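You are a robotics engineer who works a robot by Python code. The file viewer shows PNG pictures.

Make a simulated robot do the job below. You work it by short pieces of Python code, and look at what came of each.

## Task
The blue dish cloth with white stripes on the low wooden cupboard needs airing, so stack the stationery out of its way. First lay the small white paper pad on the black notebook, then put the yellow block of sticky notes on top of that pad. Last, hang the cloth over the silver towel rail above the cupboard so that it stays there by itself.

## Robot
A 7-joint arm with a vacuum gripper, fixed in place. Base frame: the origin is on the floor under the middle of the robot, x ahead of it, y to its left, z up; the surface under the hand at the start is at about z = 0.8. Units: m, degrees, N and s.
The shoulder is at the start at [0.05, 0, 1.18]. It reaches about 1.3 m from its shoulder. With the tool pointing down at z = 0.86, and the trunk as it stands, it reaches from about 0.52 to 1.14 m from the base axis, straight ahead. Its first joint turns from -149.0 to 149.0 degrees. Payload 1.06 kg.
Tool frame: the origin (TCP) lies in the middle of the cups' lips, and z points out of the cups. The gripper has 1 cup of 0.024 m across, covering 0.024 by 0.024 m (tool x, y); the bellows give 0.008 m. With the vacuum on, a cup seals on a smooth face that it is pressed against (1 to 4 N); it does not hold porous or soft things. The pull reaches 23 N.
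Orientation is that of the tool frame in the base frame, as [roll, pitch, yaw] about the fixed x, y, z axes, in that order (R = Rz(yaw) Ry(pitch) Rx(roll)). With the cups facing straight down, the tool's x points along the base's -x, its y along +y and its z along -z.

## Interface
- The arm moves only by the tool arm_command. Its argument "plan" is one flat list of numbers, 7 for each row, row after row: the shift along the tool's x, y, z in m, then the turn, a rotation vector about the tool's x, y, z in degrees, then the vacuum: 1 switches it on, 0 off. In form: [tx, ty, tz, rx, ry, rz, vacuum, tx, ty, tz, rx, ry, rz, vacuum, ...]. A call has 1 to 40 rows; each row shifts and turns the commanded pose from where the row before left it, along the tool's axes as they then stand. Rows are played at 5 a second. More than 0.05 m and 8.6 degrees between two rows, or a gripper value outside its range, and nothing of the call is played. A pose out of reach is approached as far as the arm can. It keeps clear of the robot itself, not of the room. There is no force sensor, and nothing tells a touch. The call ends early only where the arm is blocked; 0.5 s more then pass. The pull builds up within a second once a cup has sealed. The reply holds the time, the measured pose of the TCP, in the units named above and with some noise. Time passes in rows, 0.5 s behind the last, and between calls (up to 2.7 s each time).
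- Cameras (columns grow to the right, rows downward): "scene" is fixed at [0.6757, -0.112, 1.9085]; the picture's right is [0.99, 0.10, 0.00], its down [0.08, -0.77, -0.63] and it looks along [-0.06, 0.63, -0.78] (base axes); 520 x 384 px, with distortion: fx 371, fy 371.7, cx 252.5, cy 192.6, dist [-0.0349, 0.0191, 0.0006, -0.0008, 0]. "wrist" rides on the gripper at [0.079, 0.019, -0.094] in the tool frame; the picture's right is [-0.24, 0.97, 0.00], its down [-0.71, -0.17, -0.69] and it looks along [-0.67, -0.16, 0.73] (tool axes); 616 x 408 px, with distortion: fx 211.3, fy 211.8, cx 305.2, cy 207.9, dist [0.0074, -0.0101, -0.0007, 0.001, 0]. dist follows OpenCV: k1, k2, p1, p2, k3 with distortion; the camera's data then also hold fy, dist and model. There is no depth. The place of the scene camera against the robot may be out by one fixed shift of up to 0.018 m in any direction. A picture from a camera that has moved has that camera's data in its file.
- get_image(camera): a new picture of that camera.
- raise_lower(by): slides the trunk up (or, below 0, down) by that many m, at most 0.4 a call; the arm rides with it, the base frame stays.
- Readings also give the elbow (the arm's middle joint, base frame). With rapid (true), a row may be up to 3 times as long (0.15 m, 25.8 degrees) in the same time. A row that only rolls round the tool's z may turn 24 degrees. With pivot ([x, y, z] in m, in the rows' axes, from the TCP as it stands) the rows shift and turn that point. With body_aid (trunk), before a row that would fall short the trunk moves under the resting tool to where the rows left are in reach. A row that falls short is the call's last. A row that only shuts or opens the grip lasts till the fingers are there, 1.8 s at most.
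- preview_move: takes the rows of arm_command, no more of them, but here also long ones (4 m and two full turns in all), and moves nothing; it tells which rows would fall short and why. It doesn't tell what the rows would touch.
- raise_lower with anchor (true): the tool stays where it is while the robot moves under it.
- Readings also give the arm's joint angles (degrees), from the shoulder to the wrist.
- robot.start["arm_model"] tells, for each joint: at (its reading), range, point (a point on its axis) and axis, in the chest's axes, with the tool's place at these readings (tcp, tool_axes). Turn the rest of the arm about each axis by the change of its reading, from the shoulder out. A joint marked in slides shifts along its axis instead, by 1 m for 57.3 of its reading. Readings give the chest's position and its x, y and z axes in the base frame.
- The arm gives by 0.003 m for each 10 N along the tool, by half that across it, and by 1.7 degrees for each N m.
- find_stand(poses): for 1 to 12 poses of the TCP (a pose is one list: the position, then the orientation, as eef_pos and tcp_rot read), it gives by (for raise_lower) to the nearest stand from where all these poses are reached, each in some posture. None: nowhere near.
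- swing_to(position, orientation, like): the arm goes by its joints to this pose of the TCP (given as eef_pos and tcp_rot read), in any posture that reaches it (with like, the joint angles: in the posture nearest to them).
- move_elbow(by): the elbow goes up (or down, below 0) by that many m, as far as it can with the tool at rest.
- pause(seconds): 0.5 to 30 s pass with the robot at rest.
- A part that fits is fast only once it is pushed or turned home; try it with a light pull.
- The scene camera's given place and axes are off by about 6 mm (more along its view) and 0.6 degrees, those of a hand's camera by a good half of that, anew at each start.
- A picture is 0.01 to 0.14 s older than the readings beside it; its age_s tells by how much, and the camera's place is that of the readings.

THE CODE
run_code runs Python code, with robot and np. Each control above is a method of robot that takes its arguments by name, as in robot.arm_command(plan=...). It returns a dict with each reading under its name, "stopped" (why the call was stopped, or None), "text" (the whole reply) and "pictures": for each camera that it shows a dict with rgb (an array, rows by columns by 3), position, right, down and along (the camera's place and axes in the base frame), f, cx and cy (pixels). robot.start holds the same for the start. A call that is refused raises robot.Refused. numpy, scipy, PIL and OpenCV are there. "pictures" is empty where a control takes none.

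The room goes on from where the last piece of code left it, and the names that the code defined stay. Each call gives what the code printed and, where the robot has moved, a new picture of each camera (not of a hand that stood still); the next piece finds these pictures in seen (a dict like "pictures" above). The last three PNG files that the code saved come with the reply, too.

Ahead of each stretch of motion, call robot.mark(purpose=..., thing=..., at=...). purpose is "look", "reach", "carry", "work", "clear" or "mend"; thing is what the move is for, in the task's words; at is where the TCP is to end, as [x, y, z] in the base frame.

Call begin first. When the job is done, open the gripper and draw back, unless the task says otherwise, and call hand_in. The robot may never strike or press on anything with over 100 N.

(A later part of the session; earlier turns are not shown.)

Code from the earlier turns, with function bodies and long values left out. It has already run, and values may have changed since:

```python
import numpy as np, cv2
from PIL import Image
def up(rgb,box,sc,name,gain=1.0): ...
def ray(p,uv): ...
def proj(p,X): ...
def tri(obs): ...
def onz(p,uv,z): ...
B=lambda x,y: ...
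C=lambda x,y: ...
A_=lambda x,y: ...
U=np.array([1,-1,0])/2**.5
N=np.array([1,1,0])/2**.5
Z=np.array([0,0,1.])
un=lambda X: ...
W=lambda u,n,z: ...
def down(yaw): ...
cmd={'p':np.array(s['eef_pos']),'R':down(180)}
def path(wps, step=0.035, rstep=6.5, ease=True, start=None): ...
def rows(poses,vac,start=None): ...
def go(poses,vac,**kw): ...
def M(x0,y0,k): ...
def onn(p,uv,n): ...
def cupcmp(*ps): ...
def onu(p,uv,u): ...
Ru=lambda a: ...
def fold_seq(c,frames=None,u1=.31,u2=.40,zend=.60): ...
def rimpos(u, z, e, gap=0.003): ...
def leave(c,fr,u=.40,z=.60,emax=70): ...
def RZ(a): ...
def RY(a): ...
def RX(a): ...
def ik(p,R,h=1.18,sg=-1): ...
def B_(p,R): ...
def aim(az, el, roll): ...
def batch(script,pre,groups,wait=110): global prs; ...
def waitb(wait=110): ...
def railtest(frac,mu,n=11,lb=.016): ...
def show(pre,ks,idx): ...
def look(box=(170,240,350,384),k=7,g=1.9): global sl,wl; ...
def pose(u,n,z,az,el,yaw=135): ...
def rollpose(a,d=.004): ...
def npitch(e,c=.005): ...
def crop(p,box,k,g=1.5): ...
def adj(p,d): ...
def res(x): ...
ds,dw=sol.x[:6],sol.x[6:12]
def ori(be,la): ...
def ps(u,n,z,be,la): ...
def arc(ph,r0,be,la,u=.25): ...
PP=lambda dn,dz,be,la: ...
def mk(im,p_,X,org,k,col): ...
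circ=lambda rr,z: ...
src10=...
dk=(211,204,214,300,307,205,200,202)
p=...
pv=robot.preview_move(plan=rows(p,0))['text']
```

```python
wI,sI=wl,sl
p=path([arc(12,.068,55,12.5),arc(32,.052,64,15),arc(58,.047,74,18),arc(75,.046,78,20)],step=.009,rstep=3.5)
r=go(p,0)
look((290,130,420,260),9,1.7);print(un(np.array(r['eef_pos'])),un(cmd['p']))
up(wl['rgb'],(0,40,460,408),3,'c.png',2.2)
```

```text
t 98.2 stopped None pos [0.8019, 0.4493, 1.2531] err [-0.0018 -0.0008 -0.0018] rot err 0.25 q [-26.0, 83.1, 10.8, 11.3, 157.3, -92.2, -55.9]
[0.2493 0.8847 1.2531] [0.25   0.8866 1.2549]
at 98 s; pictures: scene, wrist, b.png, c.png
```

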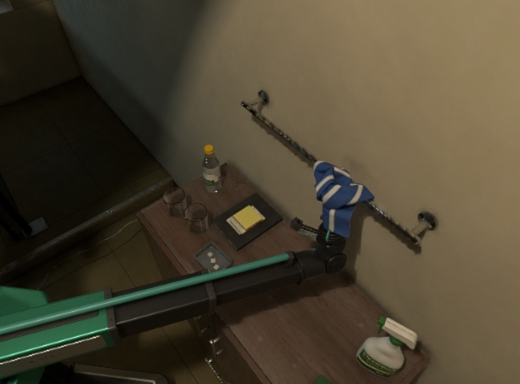

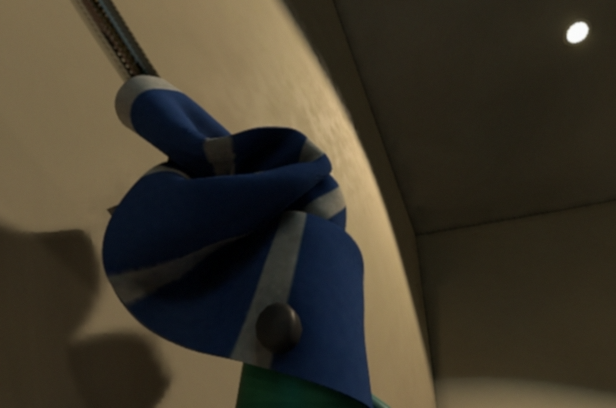

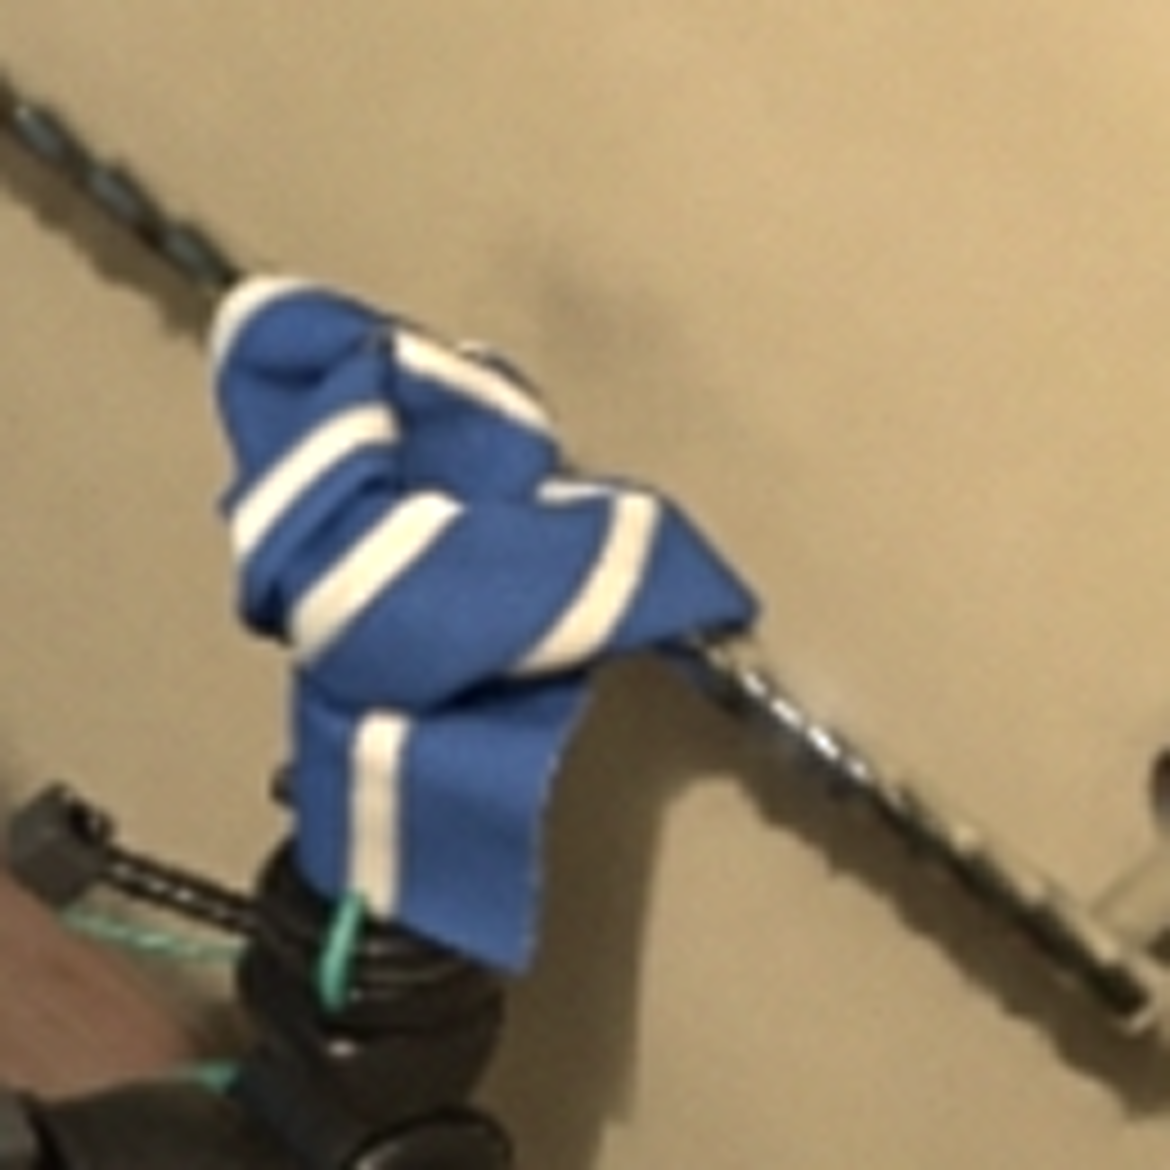

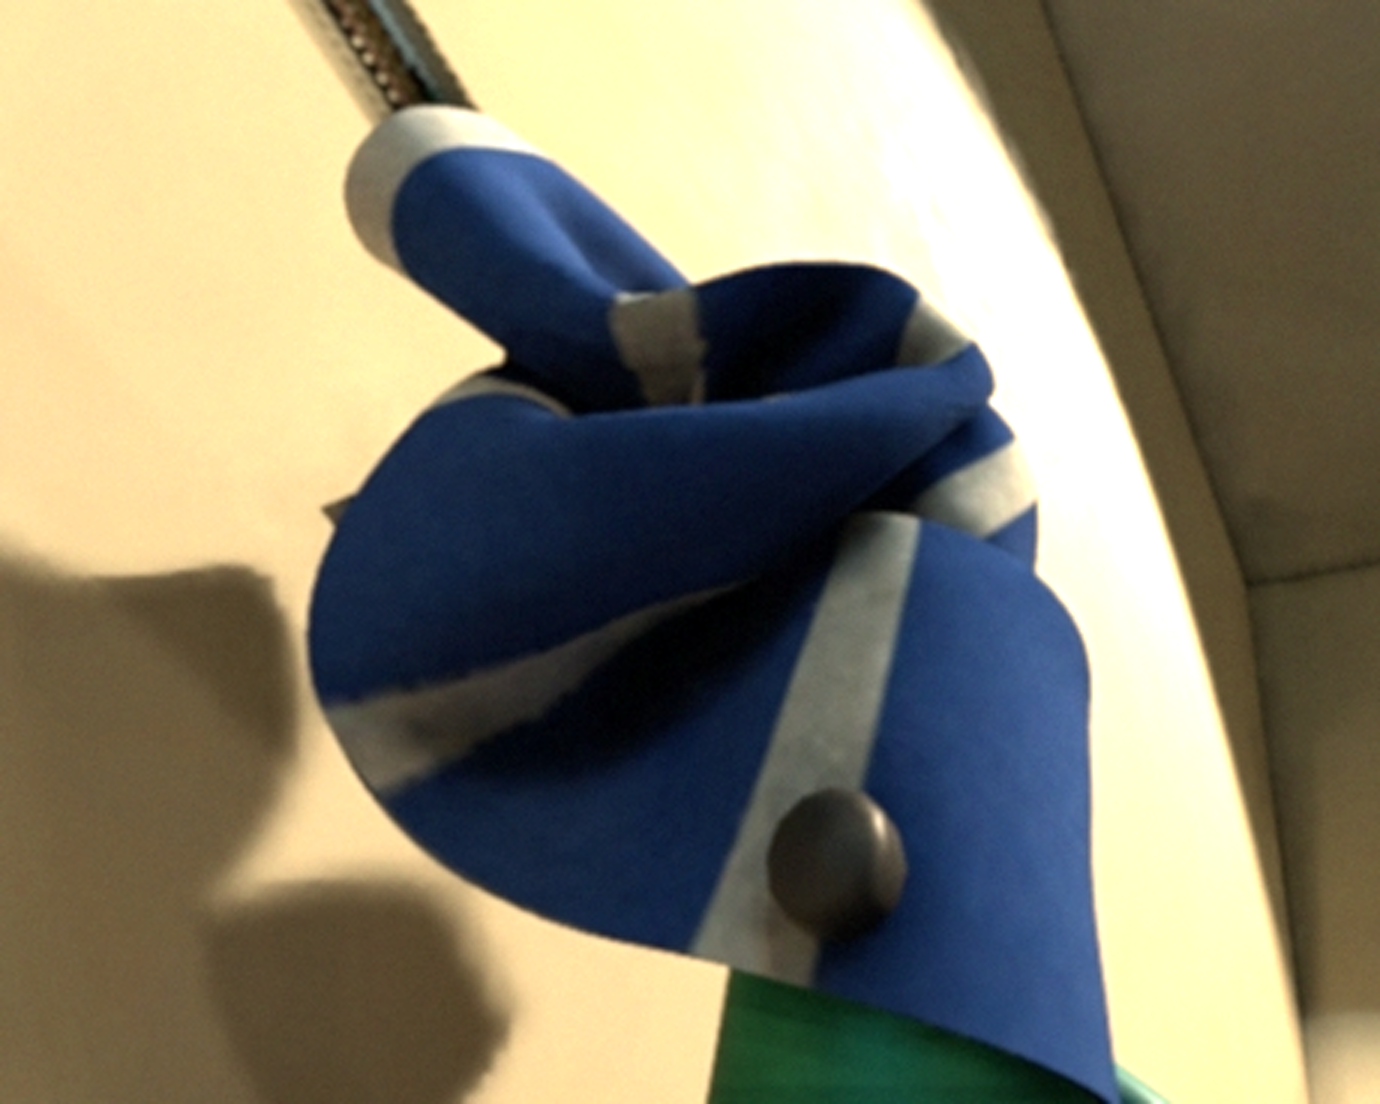

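```python
wJ,sJ=wl,sl
c=M(0,40,3);wa=adj(wl,dw)
print([un(onn(wa,c(323,510),n)).round(3).tolist() for n in (.91,.93,.95,.97,.99)])
robot.mark(purpose='clear',thing='blue dish cloth',at=list(W(.25,.78,1.02)))
p=path([arc(100,.045,72,19),arc(125,.044,60,17),arc(145,.044,48,14)],step=.008,rstep=3.5)
r=go(p,0)
look((290,140,420,270),9,1.7);print(un(np.array(r['eef_pos'])),un(cmd['p']))
up(wl['rgb'],(0,0,460,408),3,'c.png',2.2)
```

```text
[[0.204, 0.91, 1.181], [0.203, 0.93, 1.188], [0.201, 0.95, 1.196], [0.2, 0.97, 1.203], [0.198, 0.99, 1.211]]
t 101.3 stopped None pos [0.8162, 0.4634, 1.2042] err [-0.001  -0.0003 -0.0028] rot err 0.41 q [-25.7, 81.7, 8.9, 9.3, 151.0, -65.2, -45.9]
[0.2495 0.9048 1.2042] [0.25   0.9058 1.207 ]
at 101 s; pictures: scene, wrist, b.png, c.png
```

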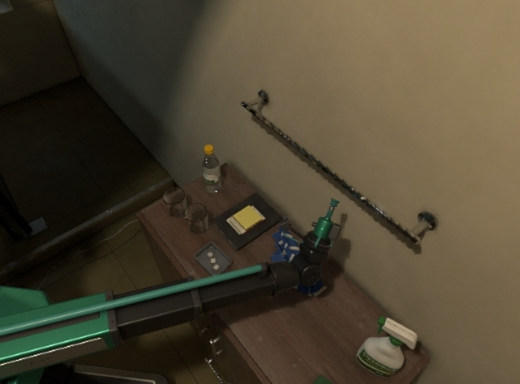

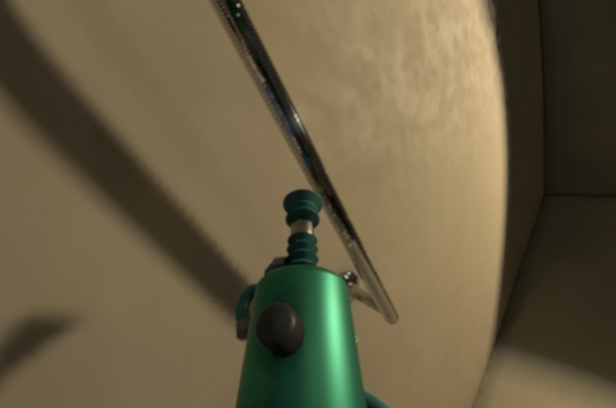

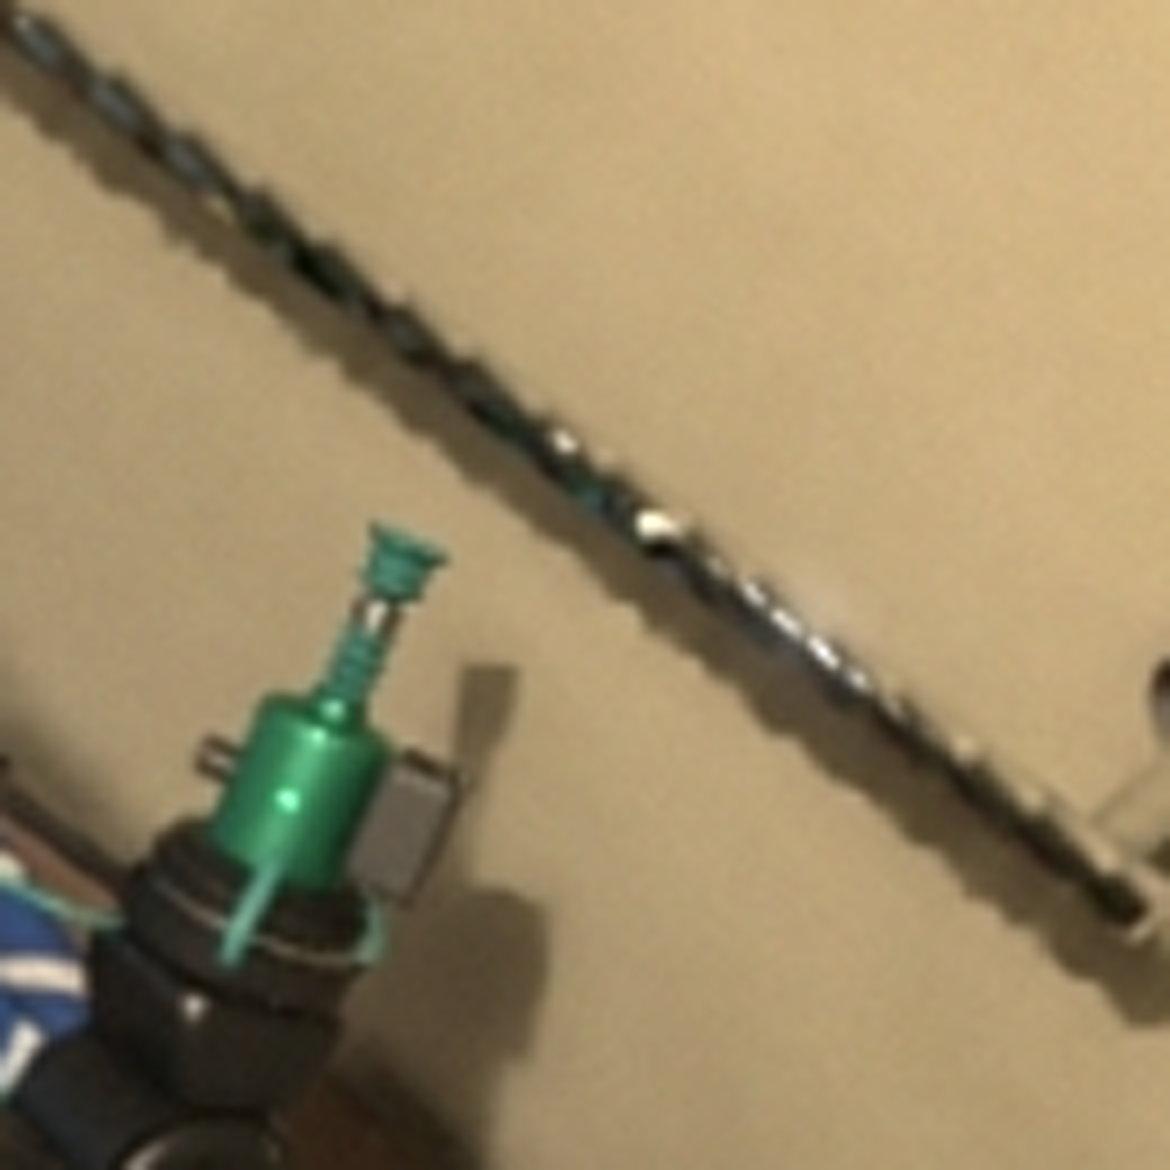

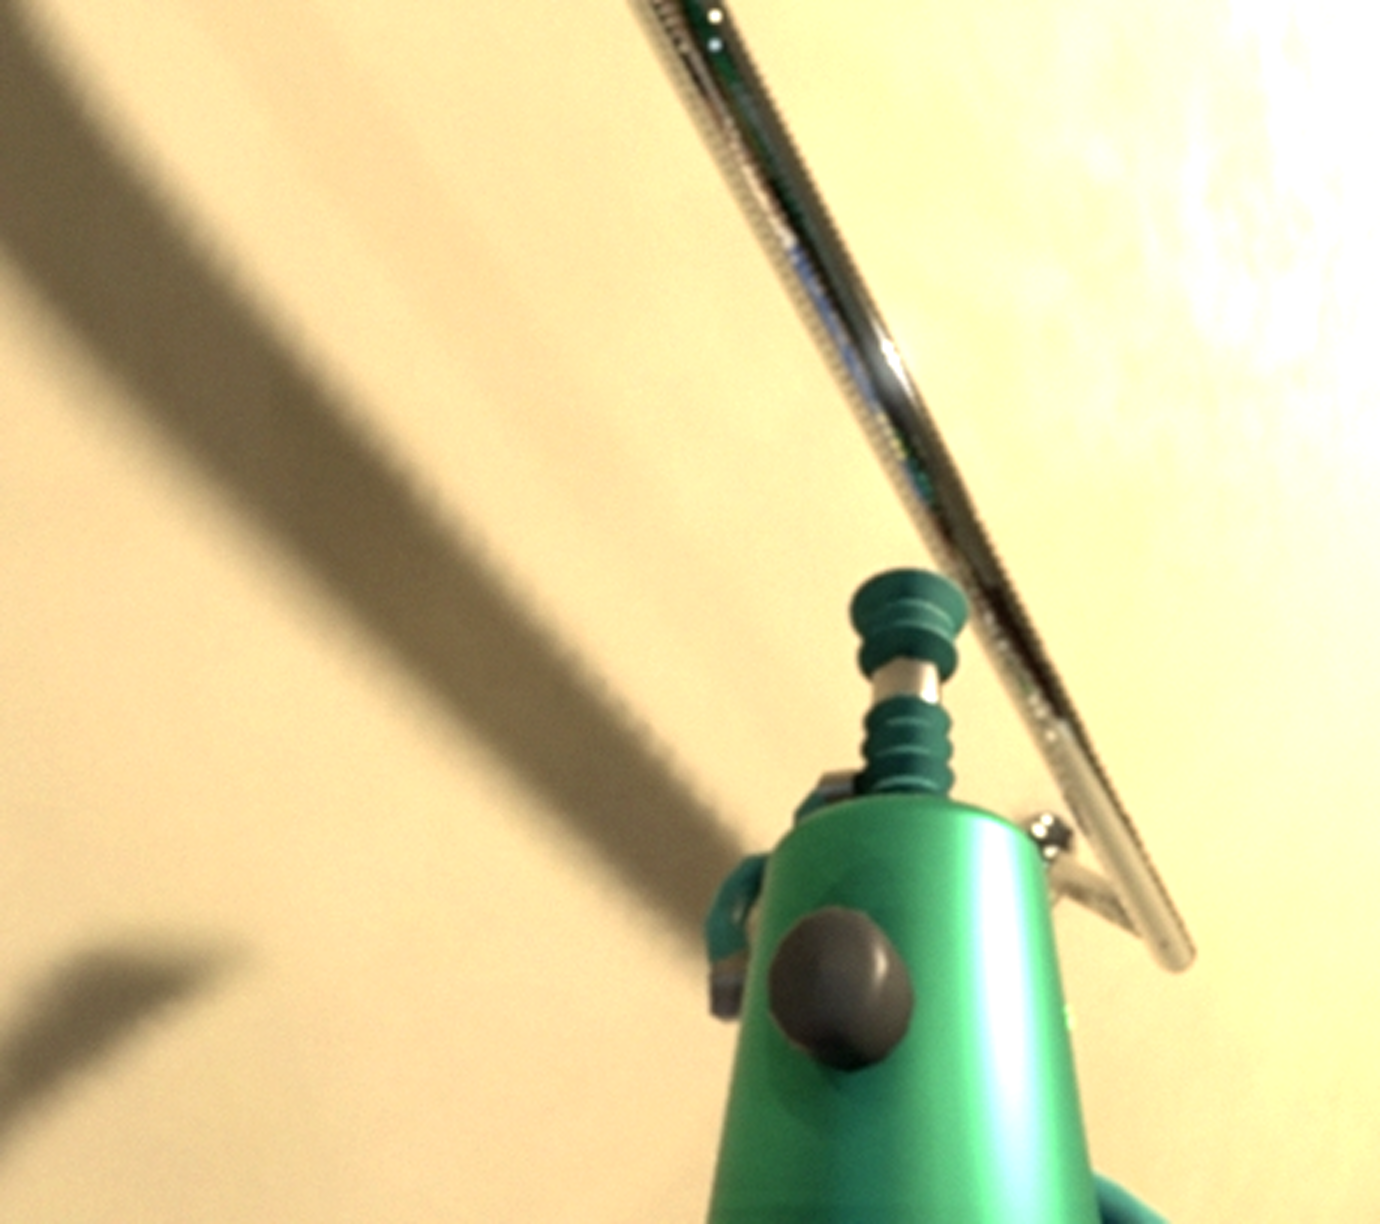

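```python
robot.mark(purpose='mend',thing='blue dish cloth',at=list(W(.16,.77,.94)))
p=path([ps(.24,.85,1.16,25,12),pose(.20,.79,1.05,12,-35,140),(W(.16,.77,.94),down(175))],step=.035,rstep=7.5)
for q_,R_ in p[::4]+p[-1:]: print(un(q_),un(q_-R_.apply([0,0,.193])),ik(q_,R_))
pv=robot.preview_move(plan=rows(p,0))['text'];print(len(p),pv)
if 'would fall short' not in pv:
    r=go(p,0)
    look((200,170,400,340),6,1.7);print(un(np.array(r['eef_pos'])),un(cmd['p']))
    up(wl['rgb'],(100,0,560,330),3,'c.png',1.7)
```

```text
[0.2491 0.8987 1.2018] [0.2951 0.7674 1.068 ] [-25.46  81.8    0.78 149.44 -62.8  -44.42]
[0.2355 0.8419 1.1486] [0.2791 0.6642 1.0871] [-23.82  82.16   0.68 127.82 -43.44 -26.37]
[0.2164 0.8104 1.0974] [0.264  0.6259 1.128 ] [-23.83  85.31   0.64  80.86 -35.62   6.44]
[0.1989 0.7889 1.0467] [0.2321 0.6376 1.1619] [-26.91  88.36   0.63  35.22 -44.92  38.68]
[0.1801 0.7753 0.9944] [0.2076 0.6917 1.1661] [-30.3   88.83   0.68  15.69 -66.36  42.46]
[0.1617 0.7701 0.9447] [0.1648 0.7629 1.1375] [-34.91  86.71   0.74   1.27 -84.77  40.72]
[0.16 0.77 0.94] [0.16  0.77  1.133] [-35.37  86.39   0.75  -0.   -86.39  40.38]
22 every row is in reach
t 106.0 stopped None pos [0.6561, 0.4315, 0.9389] err [-0.0015  0.0002 -0.0011] rot err 0.4 q [-35.5, 86.3, 7.4, 7.8, 0.0, -86.4, 40.8]
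[0.1588 0.769  0.9389] [0.16 0.77 0.94]
at 106 s; pictures: scene, wrist, b.png, c.png
```

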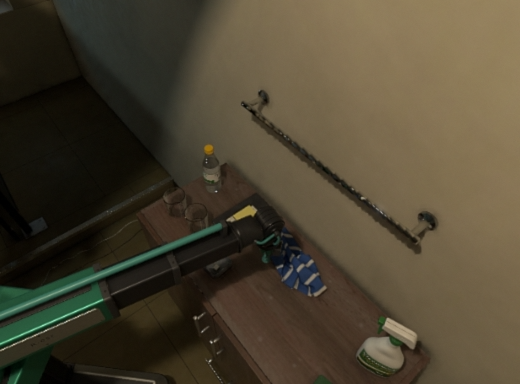

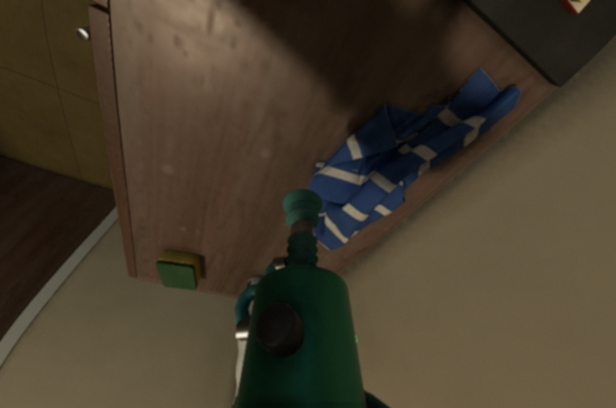

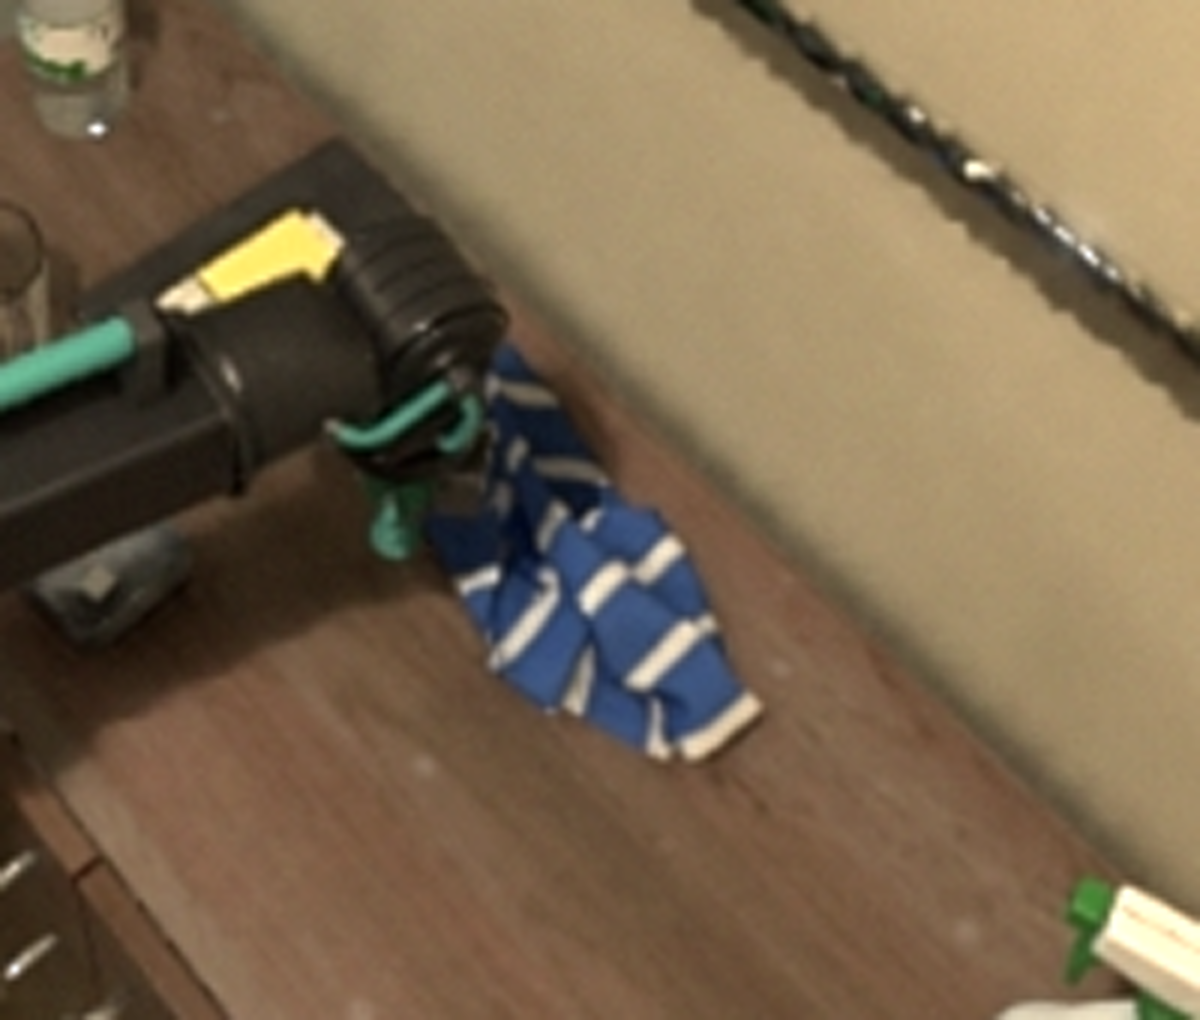

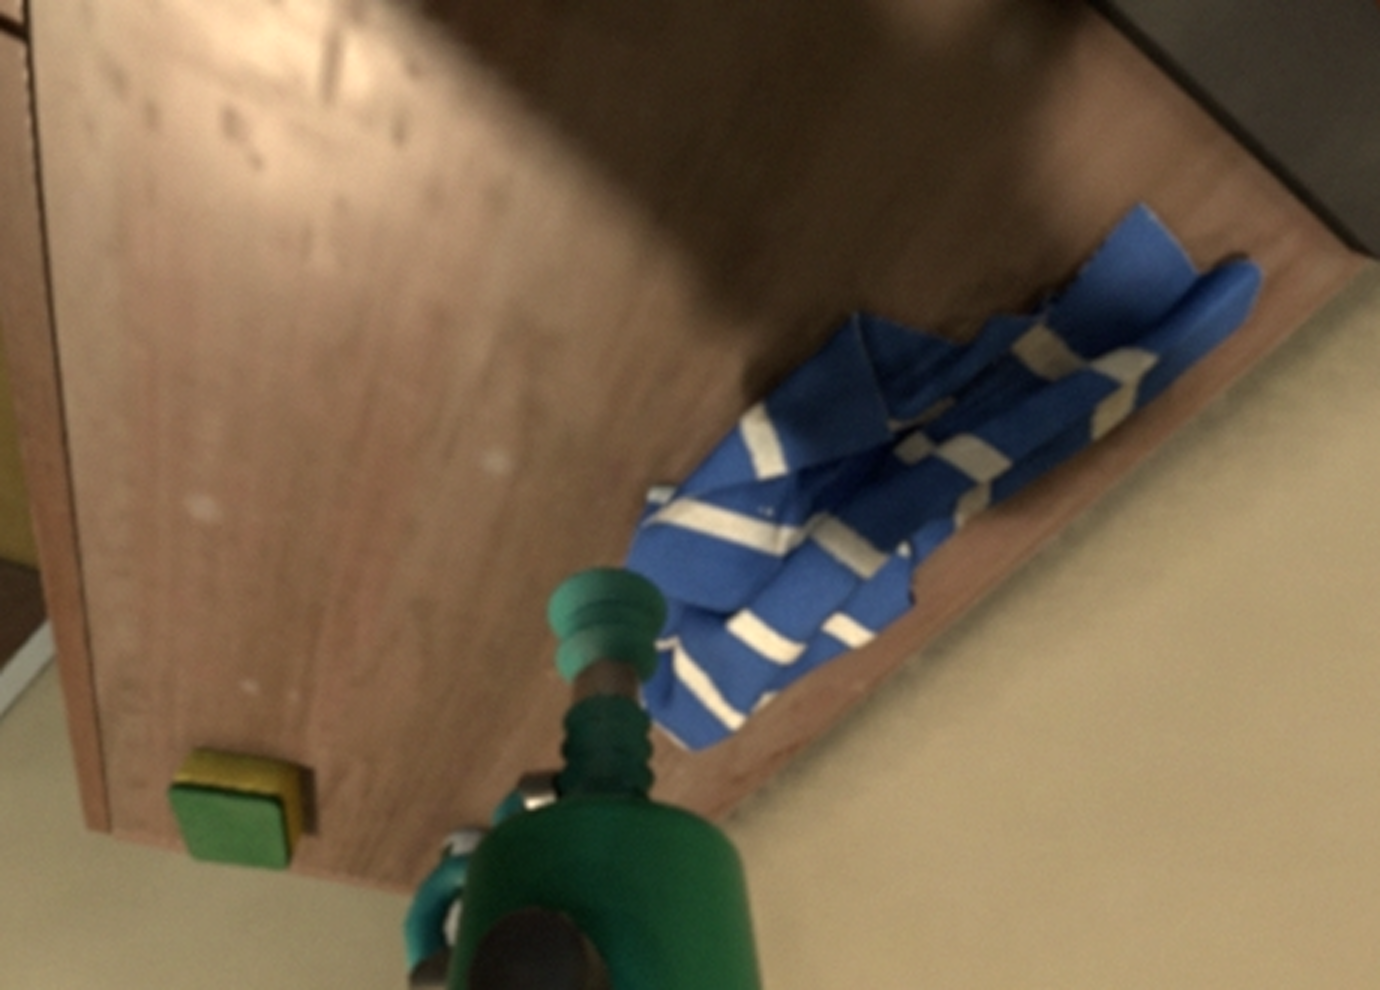

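```python
def ortho(p_,z=.808,ur=(0.02,.38),nr=(.76,1.0),res=.0003,g=1.8,rgb=None):
    us=np.arange(ur[0],ur[1],res);ns=np.arange(nr[1],nr[0],-res);UU,NN=np.meshgrid(us,ns)
    X=UU.reshape(-1,1)*U+NN.reshape(-1,1)*N+z*Z
    R=np.array([p_['right'],p_['down'],p_['along']]);c=(X-p_['position'])@R.T;x=c[:,0]/c[:,2];y=c[:,1]/c[:,2];k1,k2,p1_,p2_,k3=p_['dist'];r2=x*x+y*y;f=1+k1*r2+k2*r2*r2
    mx=(x*f+2*p1_*x*y+p2_*(r2+2*x*x))*p_['f']+p_['cx'];my=(y*f+p1_*(r2+2*y*y)+2*p2_*x*y)*p_['fy']+p_['cy']
    src=np.asarray(p_['rgb'] if rgb is None else rgb,np.float32)
    im=cv2.remap(src,mx.reshape(UU.shape).astype(np.float32),my.reshape(UU.shape).astype(np.float32),cv2.INTER_CUBIC)
    im=(np.clip(im/255*g,0,1)**.75*255).astype(np.uint8).copy()
    for u in np.arange(np.ceil(ur[0]/.05)*.05,ur[1],.05):
        x_=int((u-ur[0])/res);cv2.line(im,(x_,0),(x_,12),(255,0,0),1);cv2.putText(im,f'{u:.2f}',(x_-18,26),0,.5,(255,0,0),1)
    for n in np.arange(np.ceil(nr[0]/.05)*.05,nr[1],.05):
        y_=int((nr[1]-n)/res);cv2.line(im,(0,y_),(12,y_),(255,0,0),1);cv2.putText(im,f'{n:.2f}',(14,y_+4),0,.5,(255,0,0),1)
    return im
def avgimg(cam,n=5):
    ps_=[robot.get_image(camera=cam)['pictures'][cam] for i in range(n)];q=dict(ps_[-1]);q['rgb']=np.mean([x['rgb'].astype(np.float32) for x in ps_],0)
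    return adj(q,dw if cam=='wrist' else ds)
wa=avgimg('wrist');sa=avgimg('scene')
Image.fromarray(ortho(wa)).save('a.png');Image.fromarray(ortho(sa)).save('b.png')
```

```text
at 106 s; pictures: a.png, b.png
```

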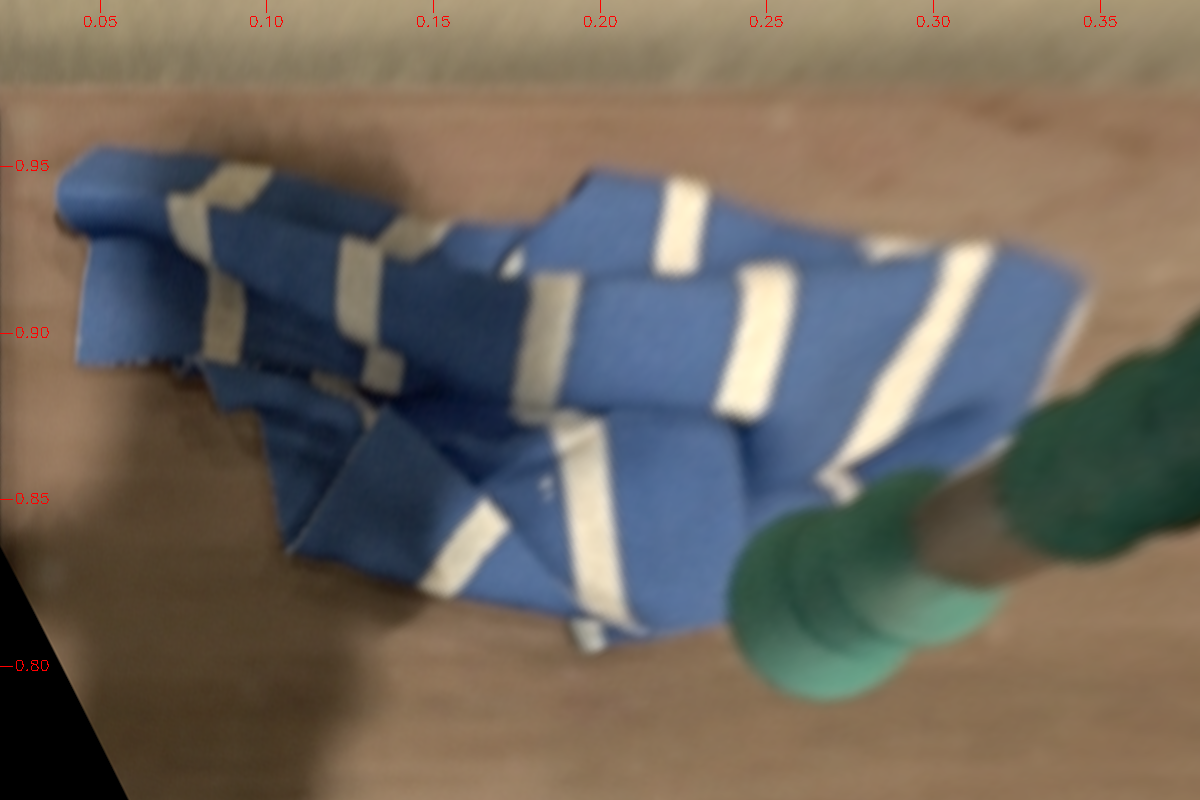

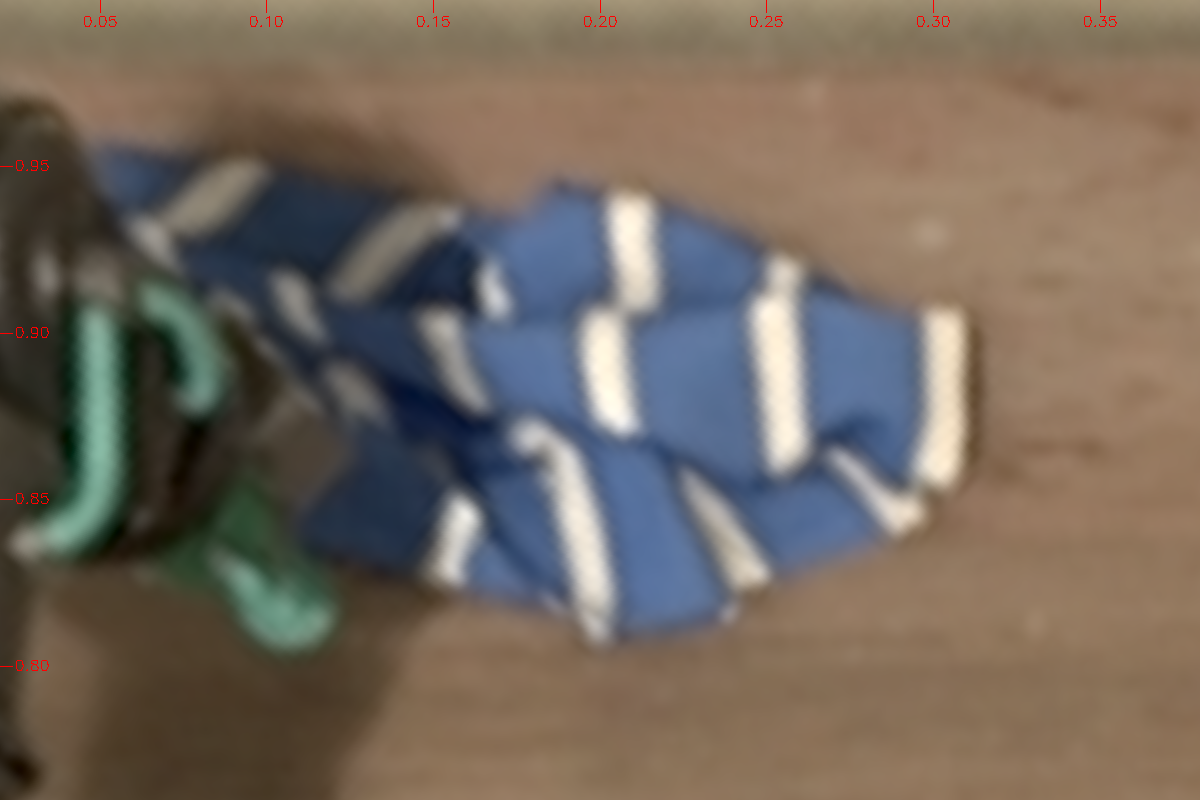

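```python
robot.mark(purpose='mend',thing='blue dish cloth',at=list(W(.19,.888,.80)))
p=path([(W(.175,.84,.915),down(195)),(W(.19,.885,.875),down(215))],step=.03)
r=go(p,0)
wK=avgimg('wrist',4)
up(wK['rgb'],(60,20,560,300),3,'c.png',1.9)
Image.fromarray(ortho(wK)).save('a.png')
```

```text
t 108.1 stopped None pos [0.7597, 0.4916, 0.8754] err [-0.0004  0.0002  0.0004] rot err 0.3 q [-34.7, 82.7, 11.0, 11.4, 0.1, -82.6, -0.3]
at 108 s; pictures: scene, wrist, c.png, a.png
```

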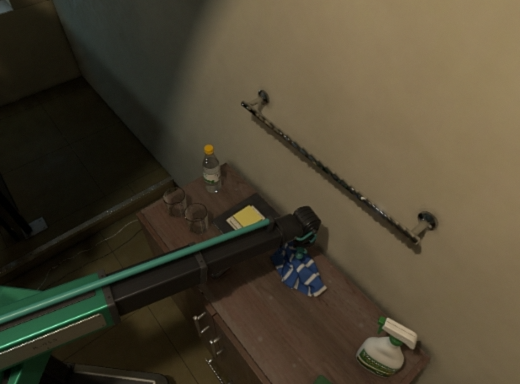

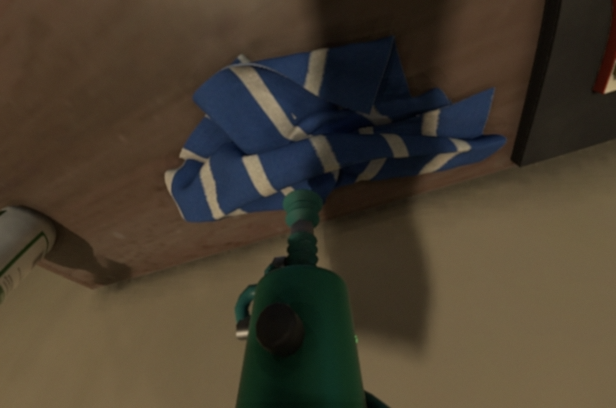

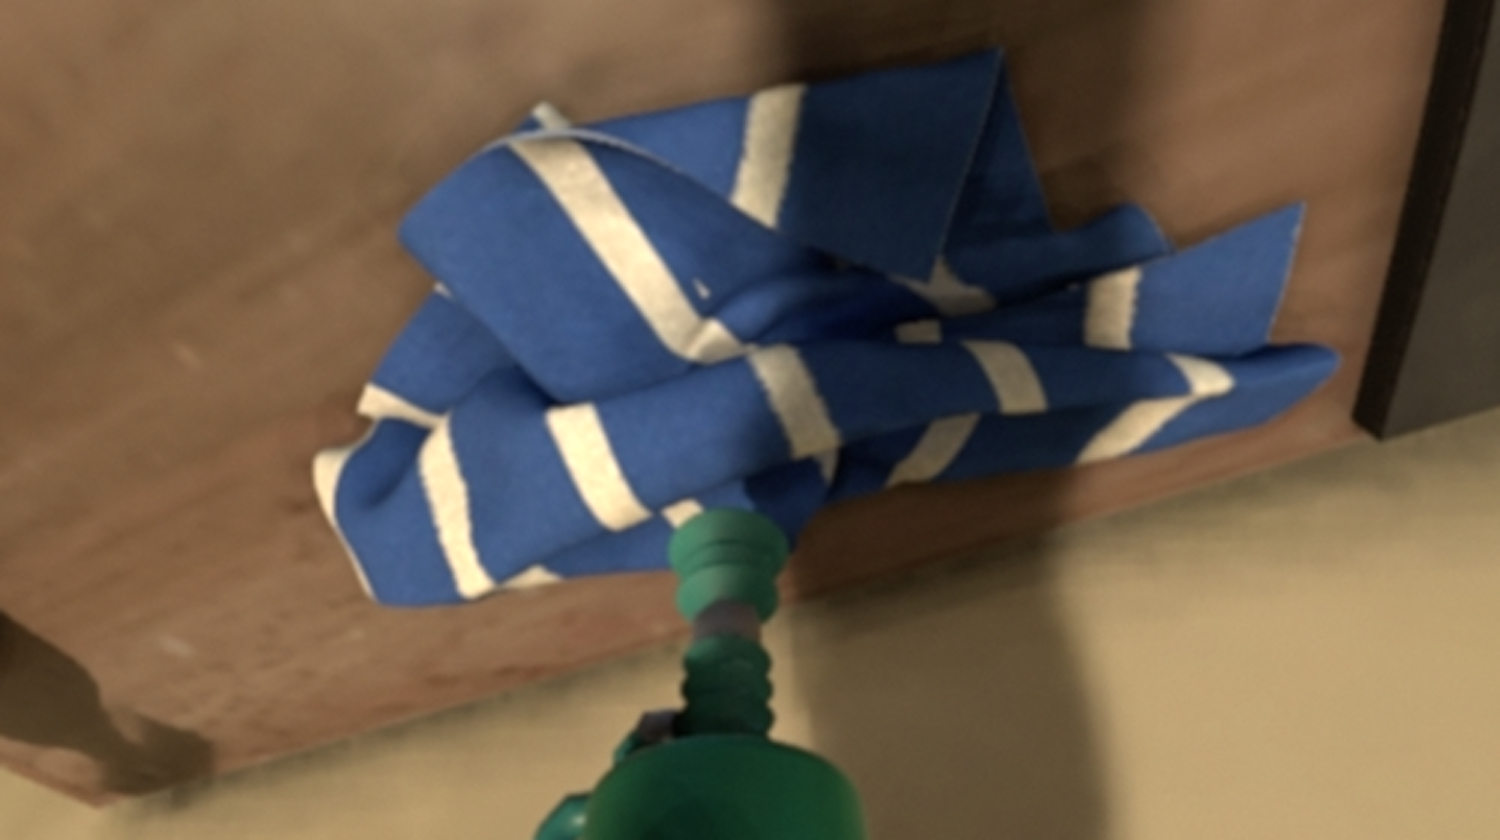

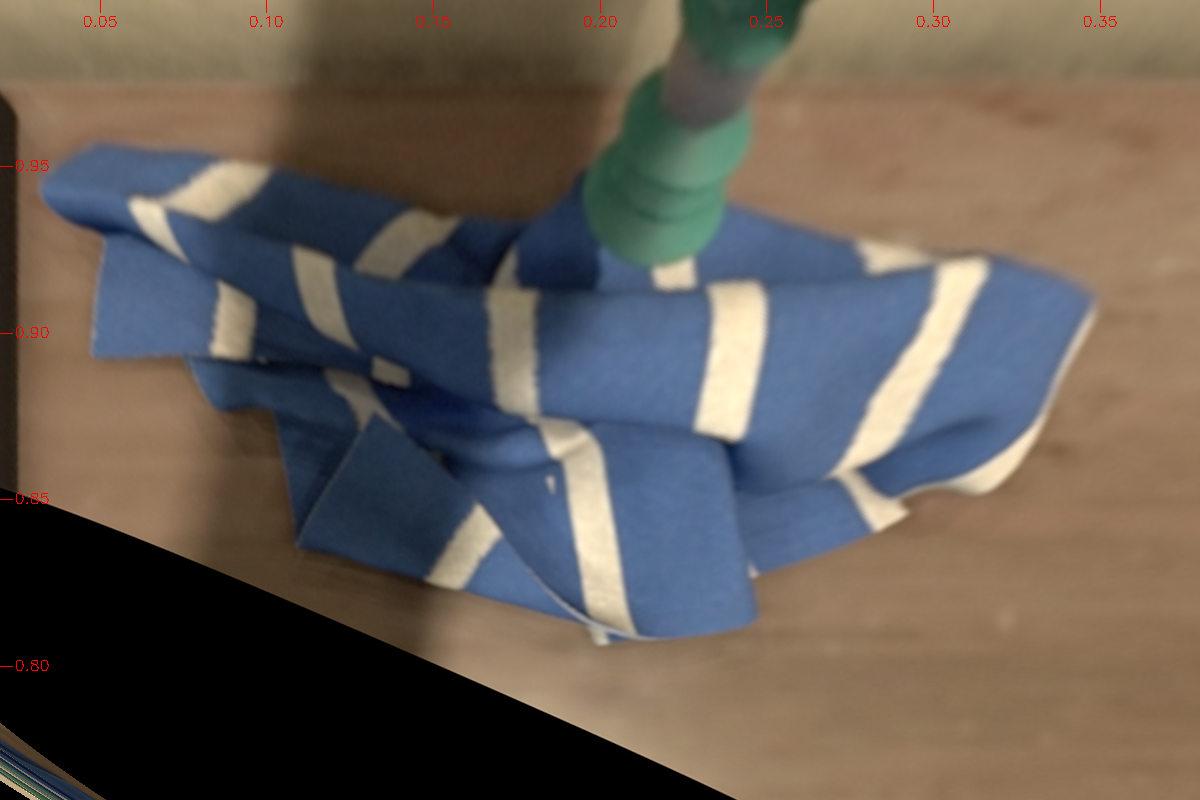

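```python
Y3=215
p=path([(W(.09,.902,.862),down(Y3)),(W(.063,.906,.83),down(Y3)),(W(.062,.906,.812),down(Y3))],step=.03)
p+=[(W(.062,.906,z),down(Y3)) for z in (.804,.799,.797,.797)]
robot.mark(purpose='mend',thing='blue dish cloth',at=list(W(.125,.64,.798)))
r=go(p,0)
p=path([(W(.060,.86,.7975),down(Y3)),(W(.075,.80,.7975),down(Y3)),(W(.105,.74,.7975),down(Y3))],step=.016)
r=go(p,0)
look((200,200,380,350),7,1.7);print(un(np.array(r['eef_pos'])),un(cmd['p']))
up(wl['rgb'],(0,100,500,400),3,'c.png',1.9)
```

```text
t 110.7 stopped None pos [0.6831, 0.5981, 0.7978] err [-0.0014  0.0013  0.0008] rot err 0.33 q [-43.3, 77.7, 11.6, 11.9, 0.1, -77.6, 8.5]
t 113.7 stopped None pos [0.5964, 0.4496, 0.7971] err [-0.0011  0.0006 -0.0004] rot err 0.37 q [-39.4, 75.0, 7.1, 7.4, 0.1, -74.8, 4.5]
[0.1038 0.7396 0.7971] [0.105  0.74   0.7975]
at 114 s; pictures: scene, wrist, b.png, c.png
```

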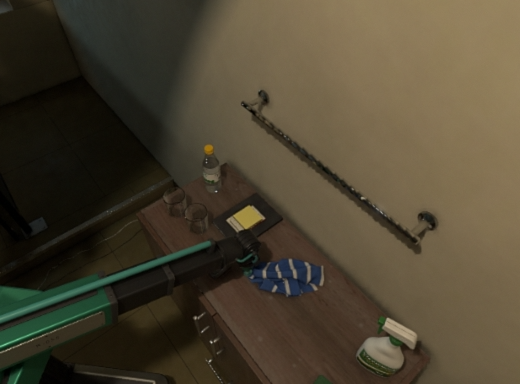

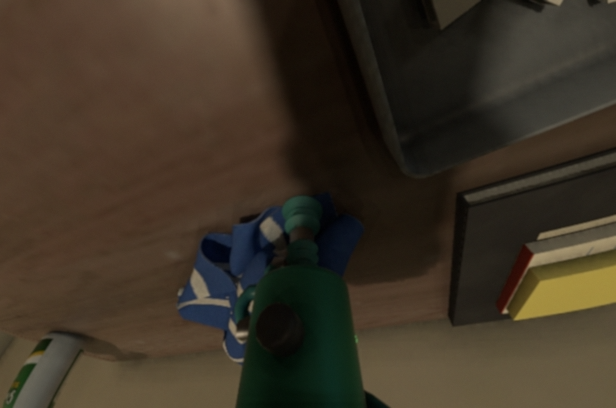

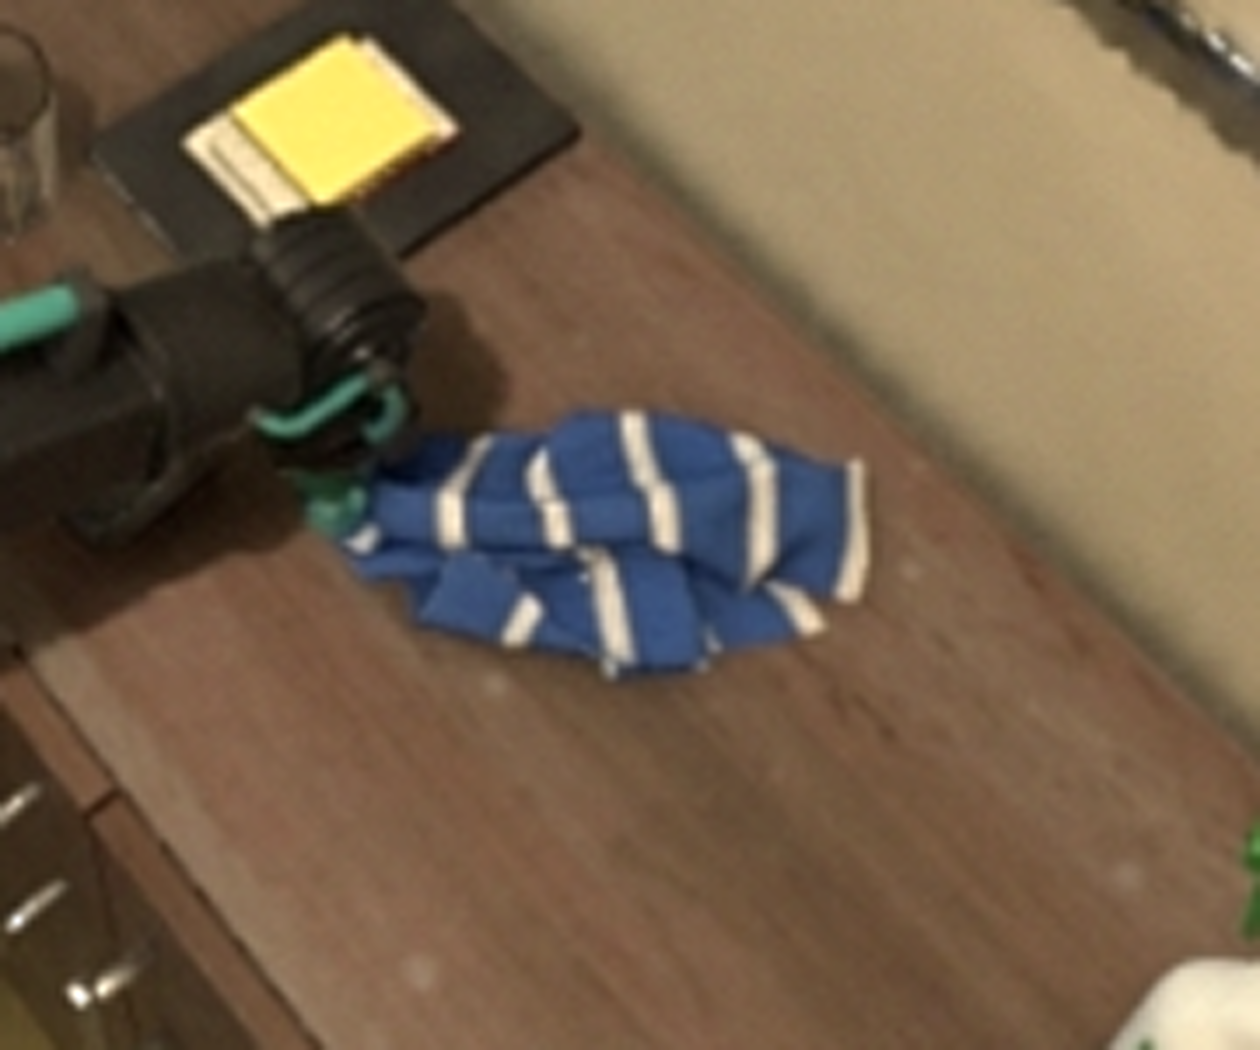

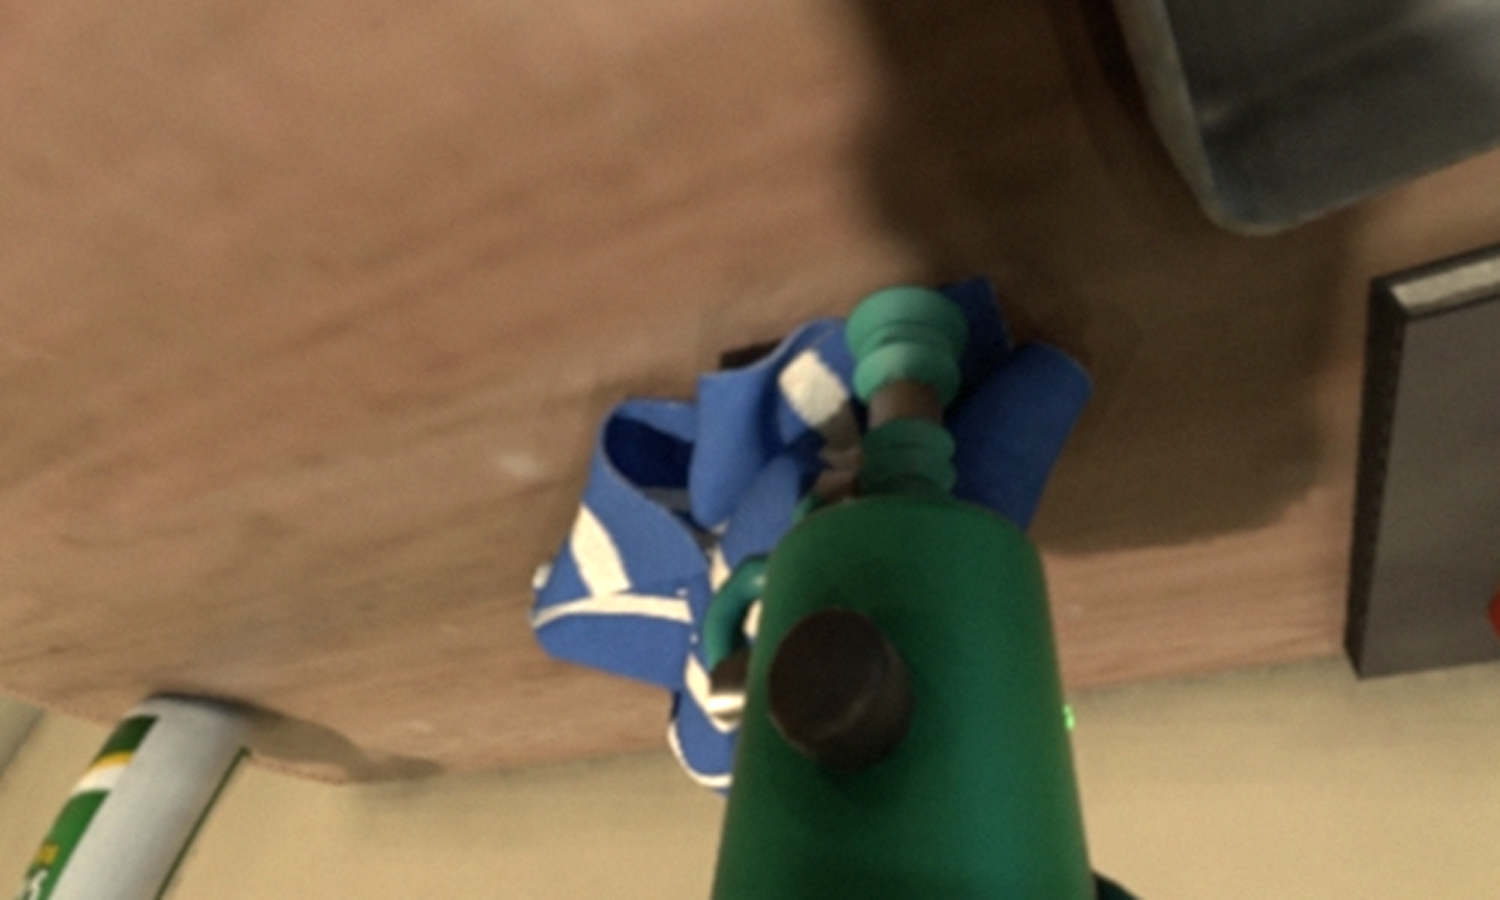

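```python
import inspect
from PIL import Image
w0=avgimg('wrist',6); s0=avgimg('scene',6)
Image.fromarray(np.clip(s0['rgb'],0,255).astype(np.uint8)).resize((1040,768),Image.LANCZOS).save('a.png')
Image.fromarray((np.clip(w0['rgb']/255*1.5,0,1)**.8*255).astype(np.uint8)).resize((1232,816),Image.LANCZOS).save('b.png')
Image.fromarray(ortho(w0,z=.81,ur=(0.0,.42),nr=(.66,1.0),res=.0004)).save('c.png')
```

```text
at 114 s; pictures: a.png, b.png, c.png
```

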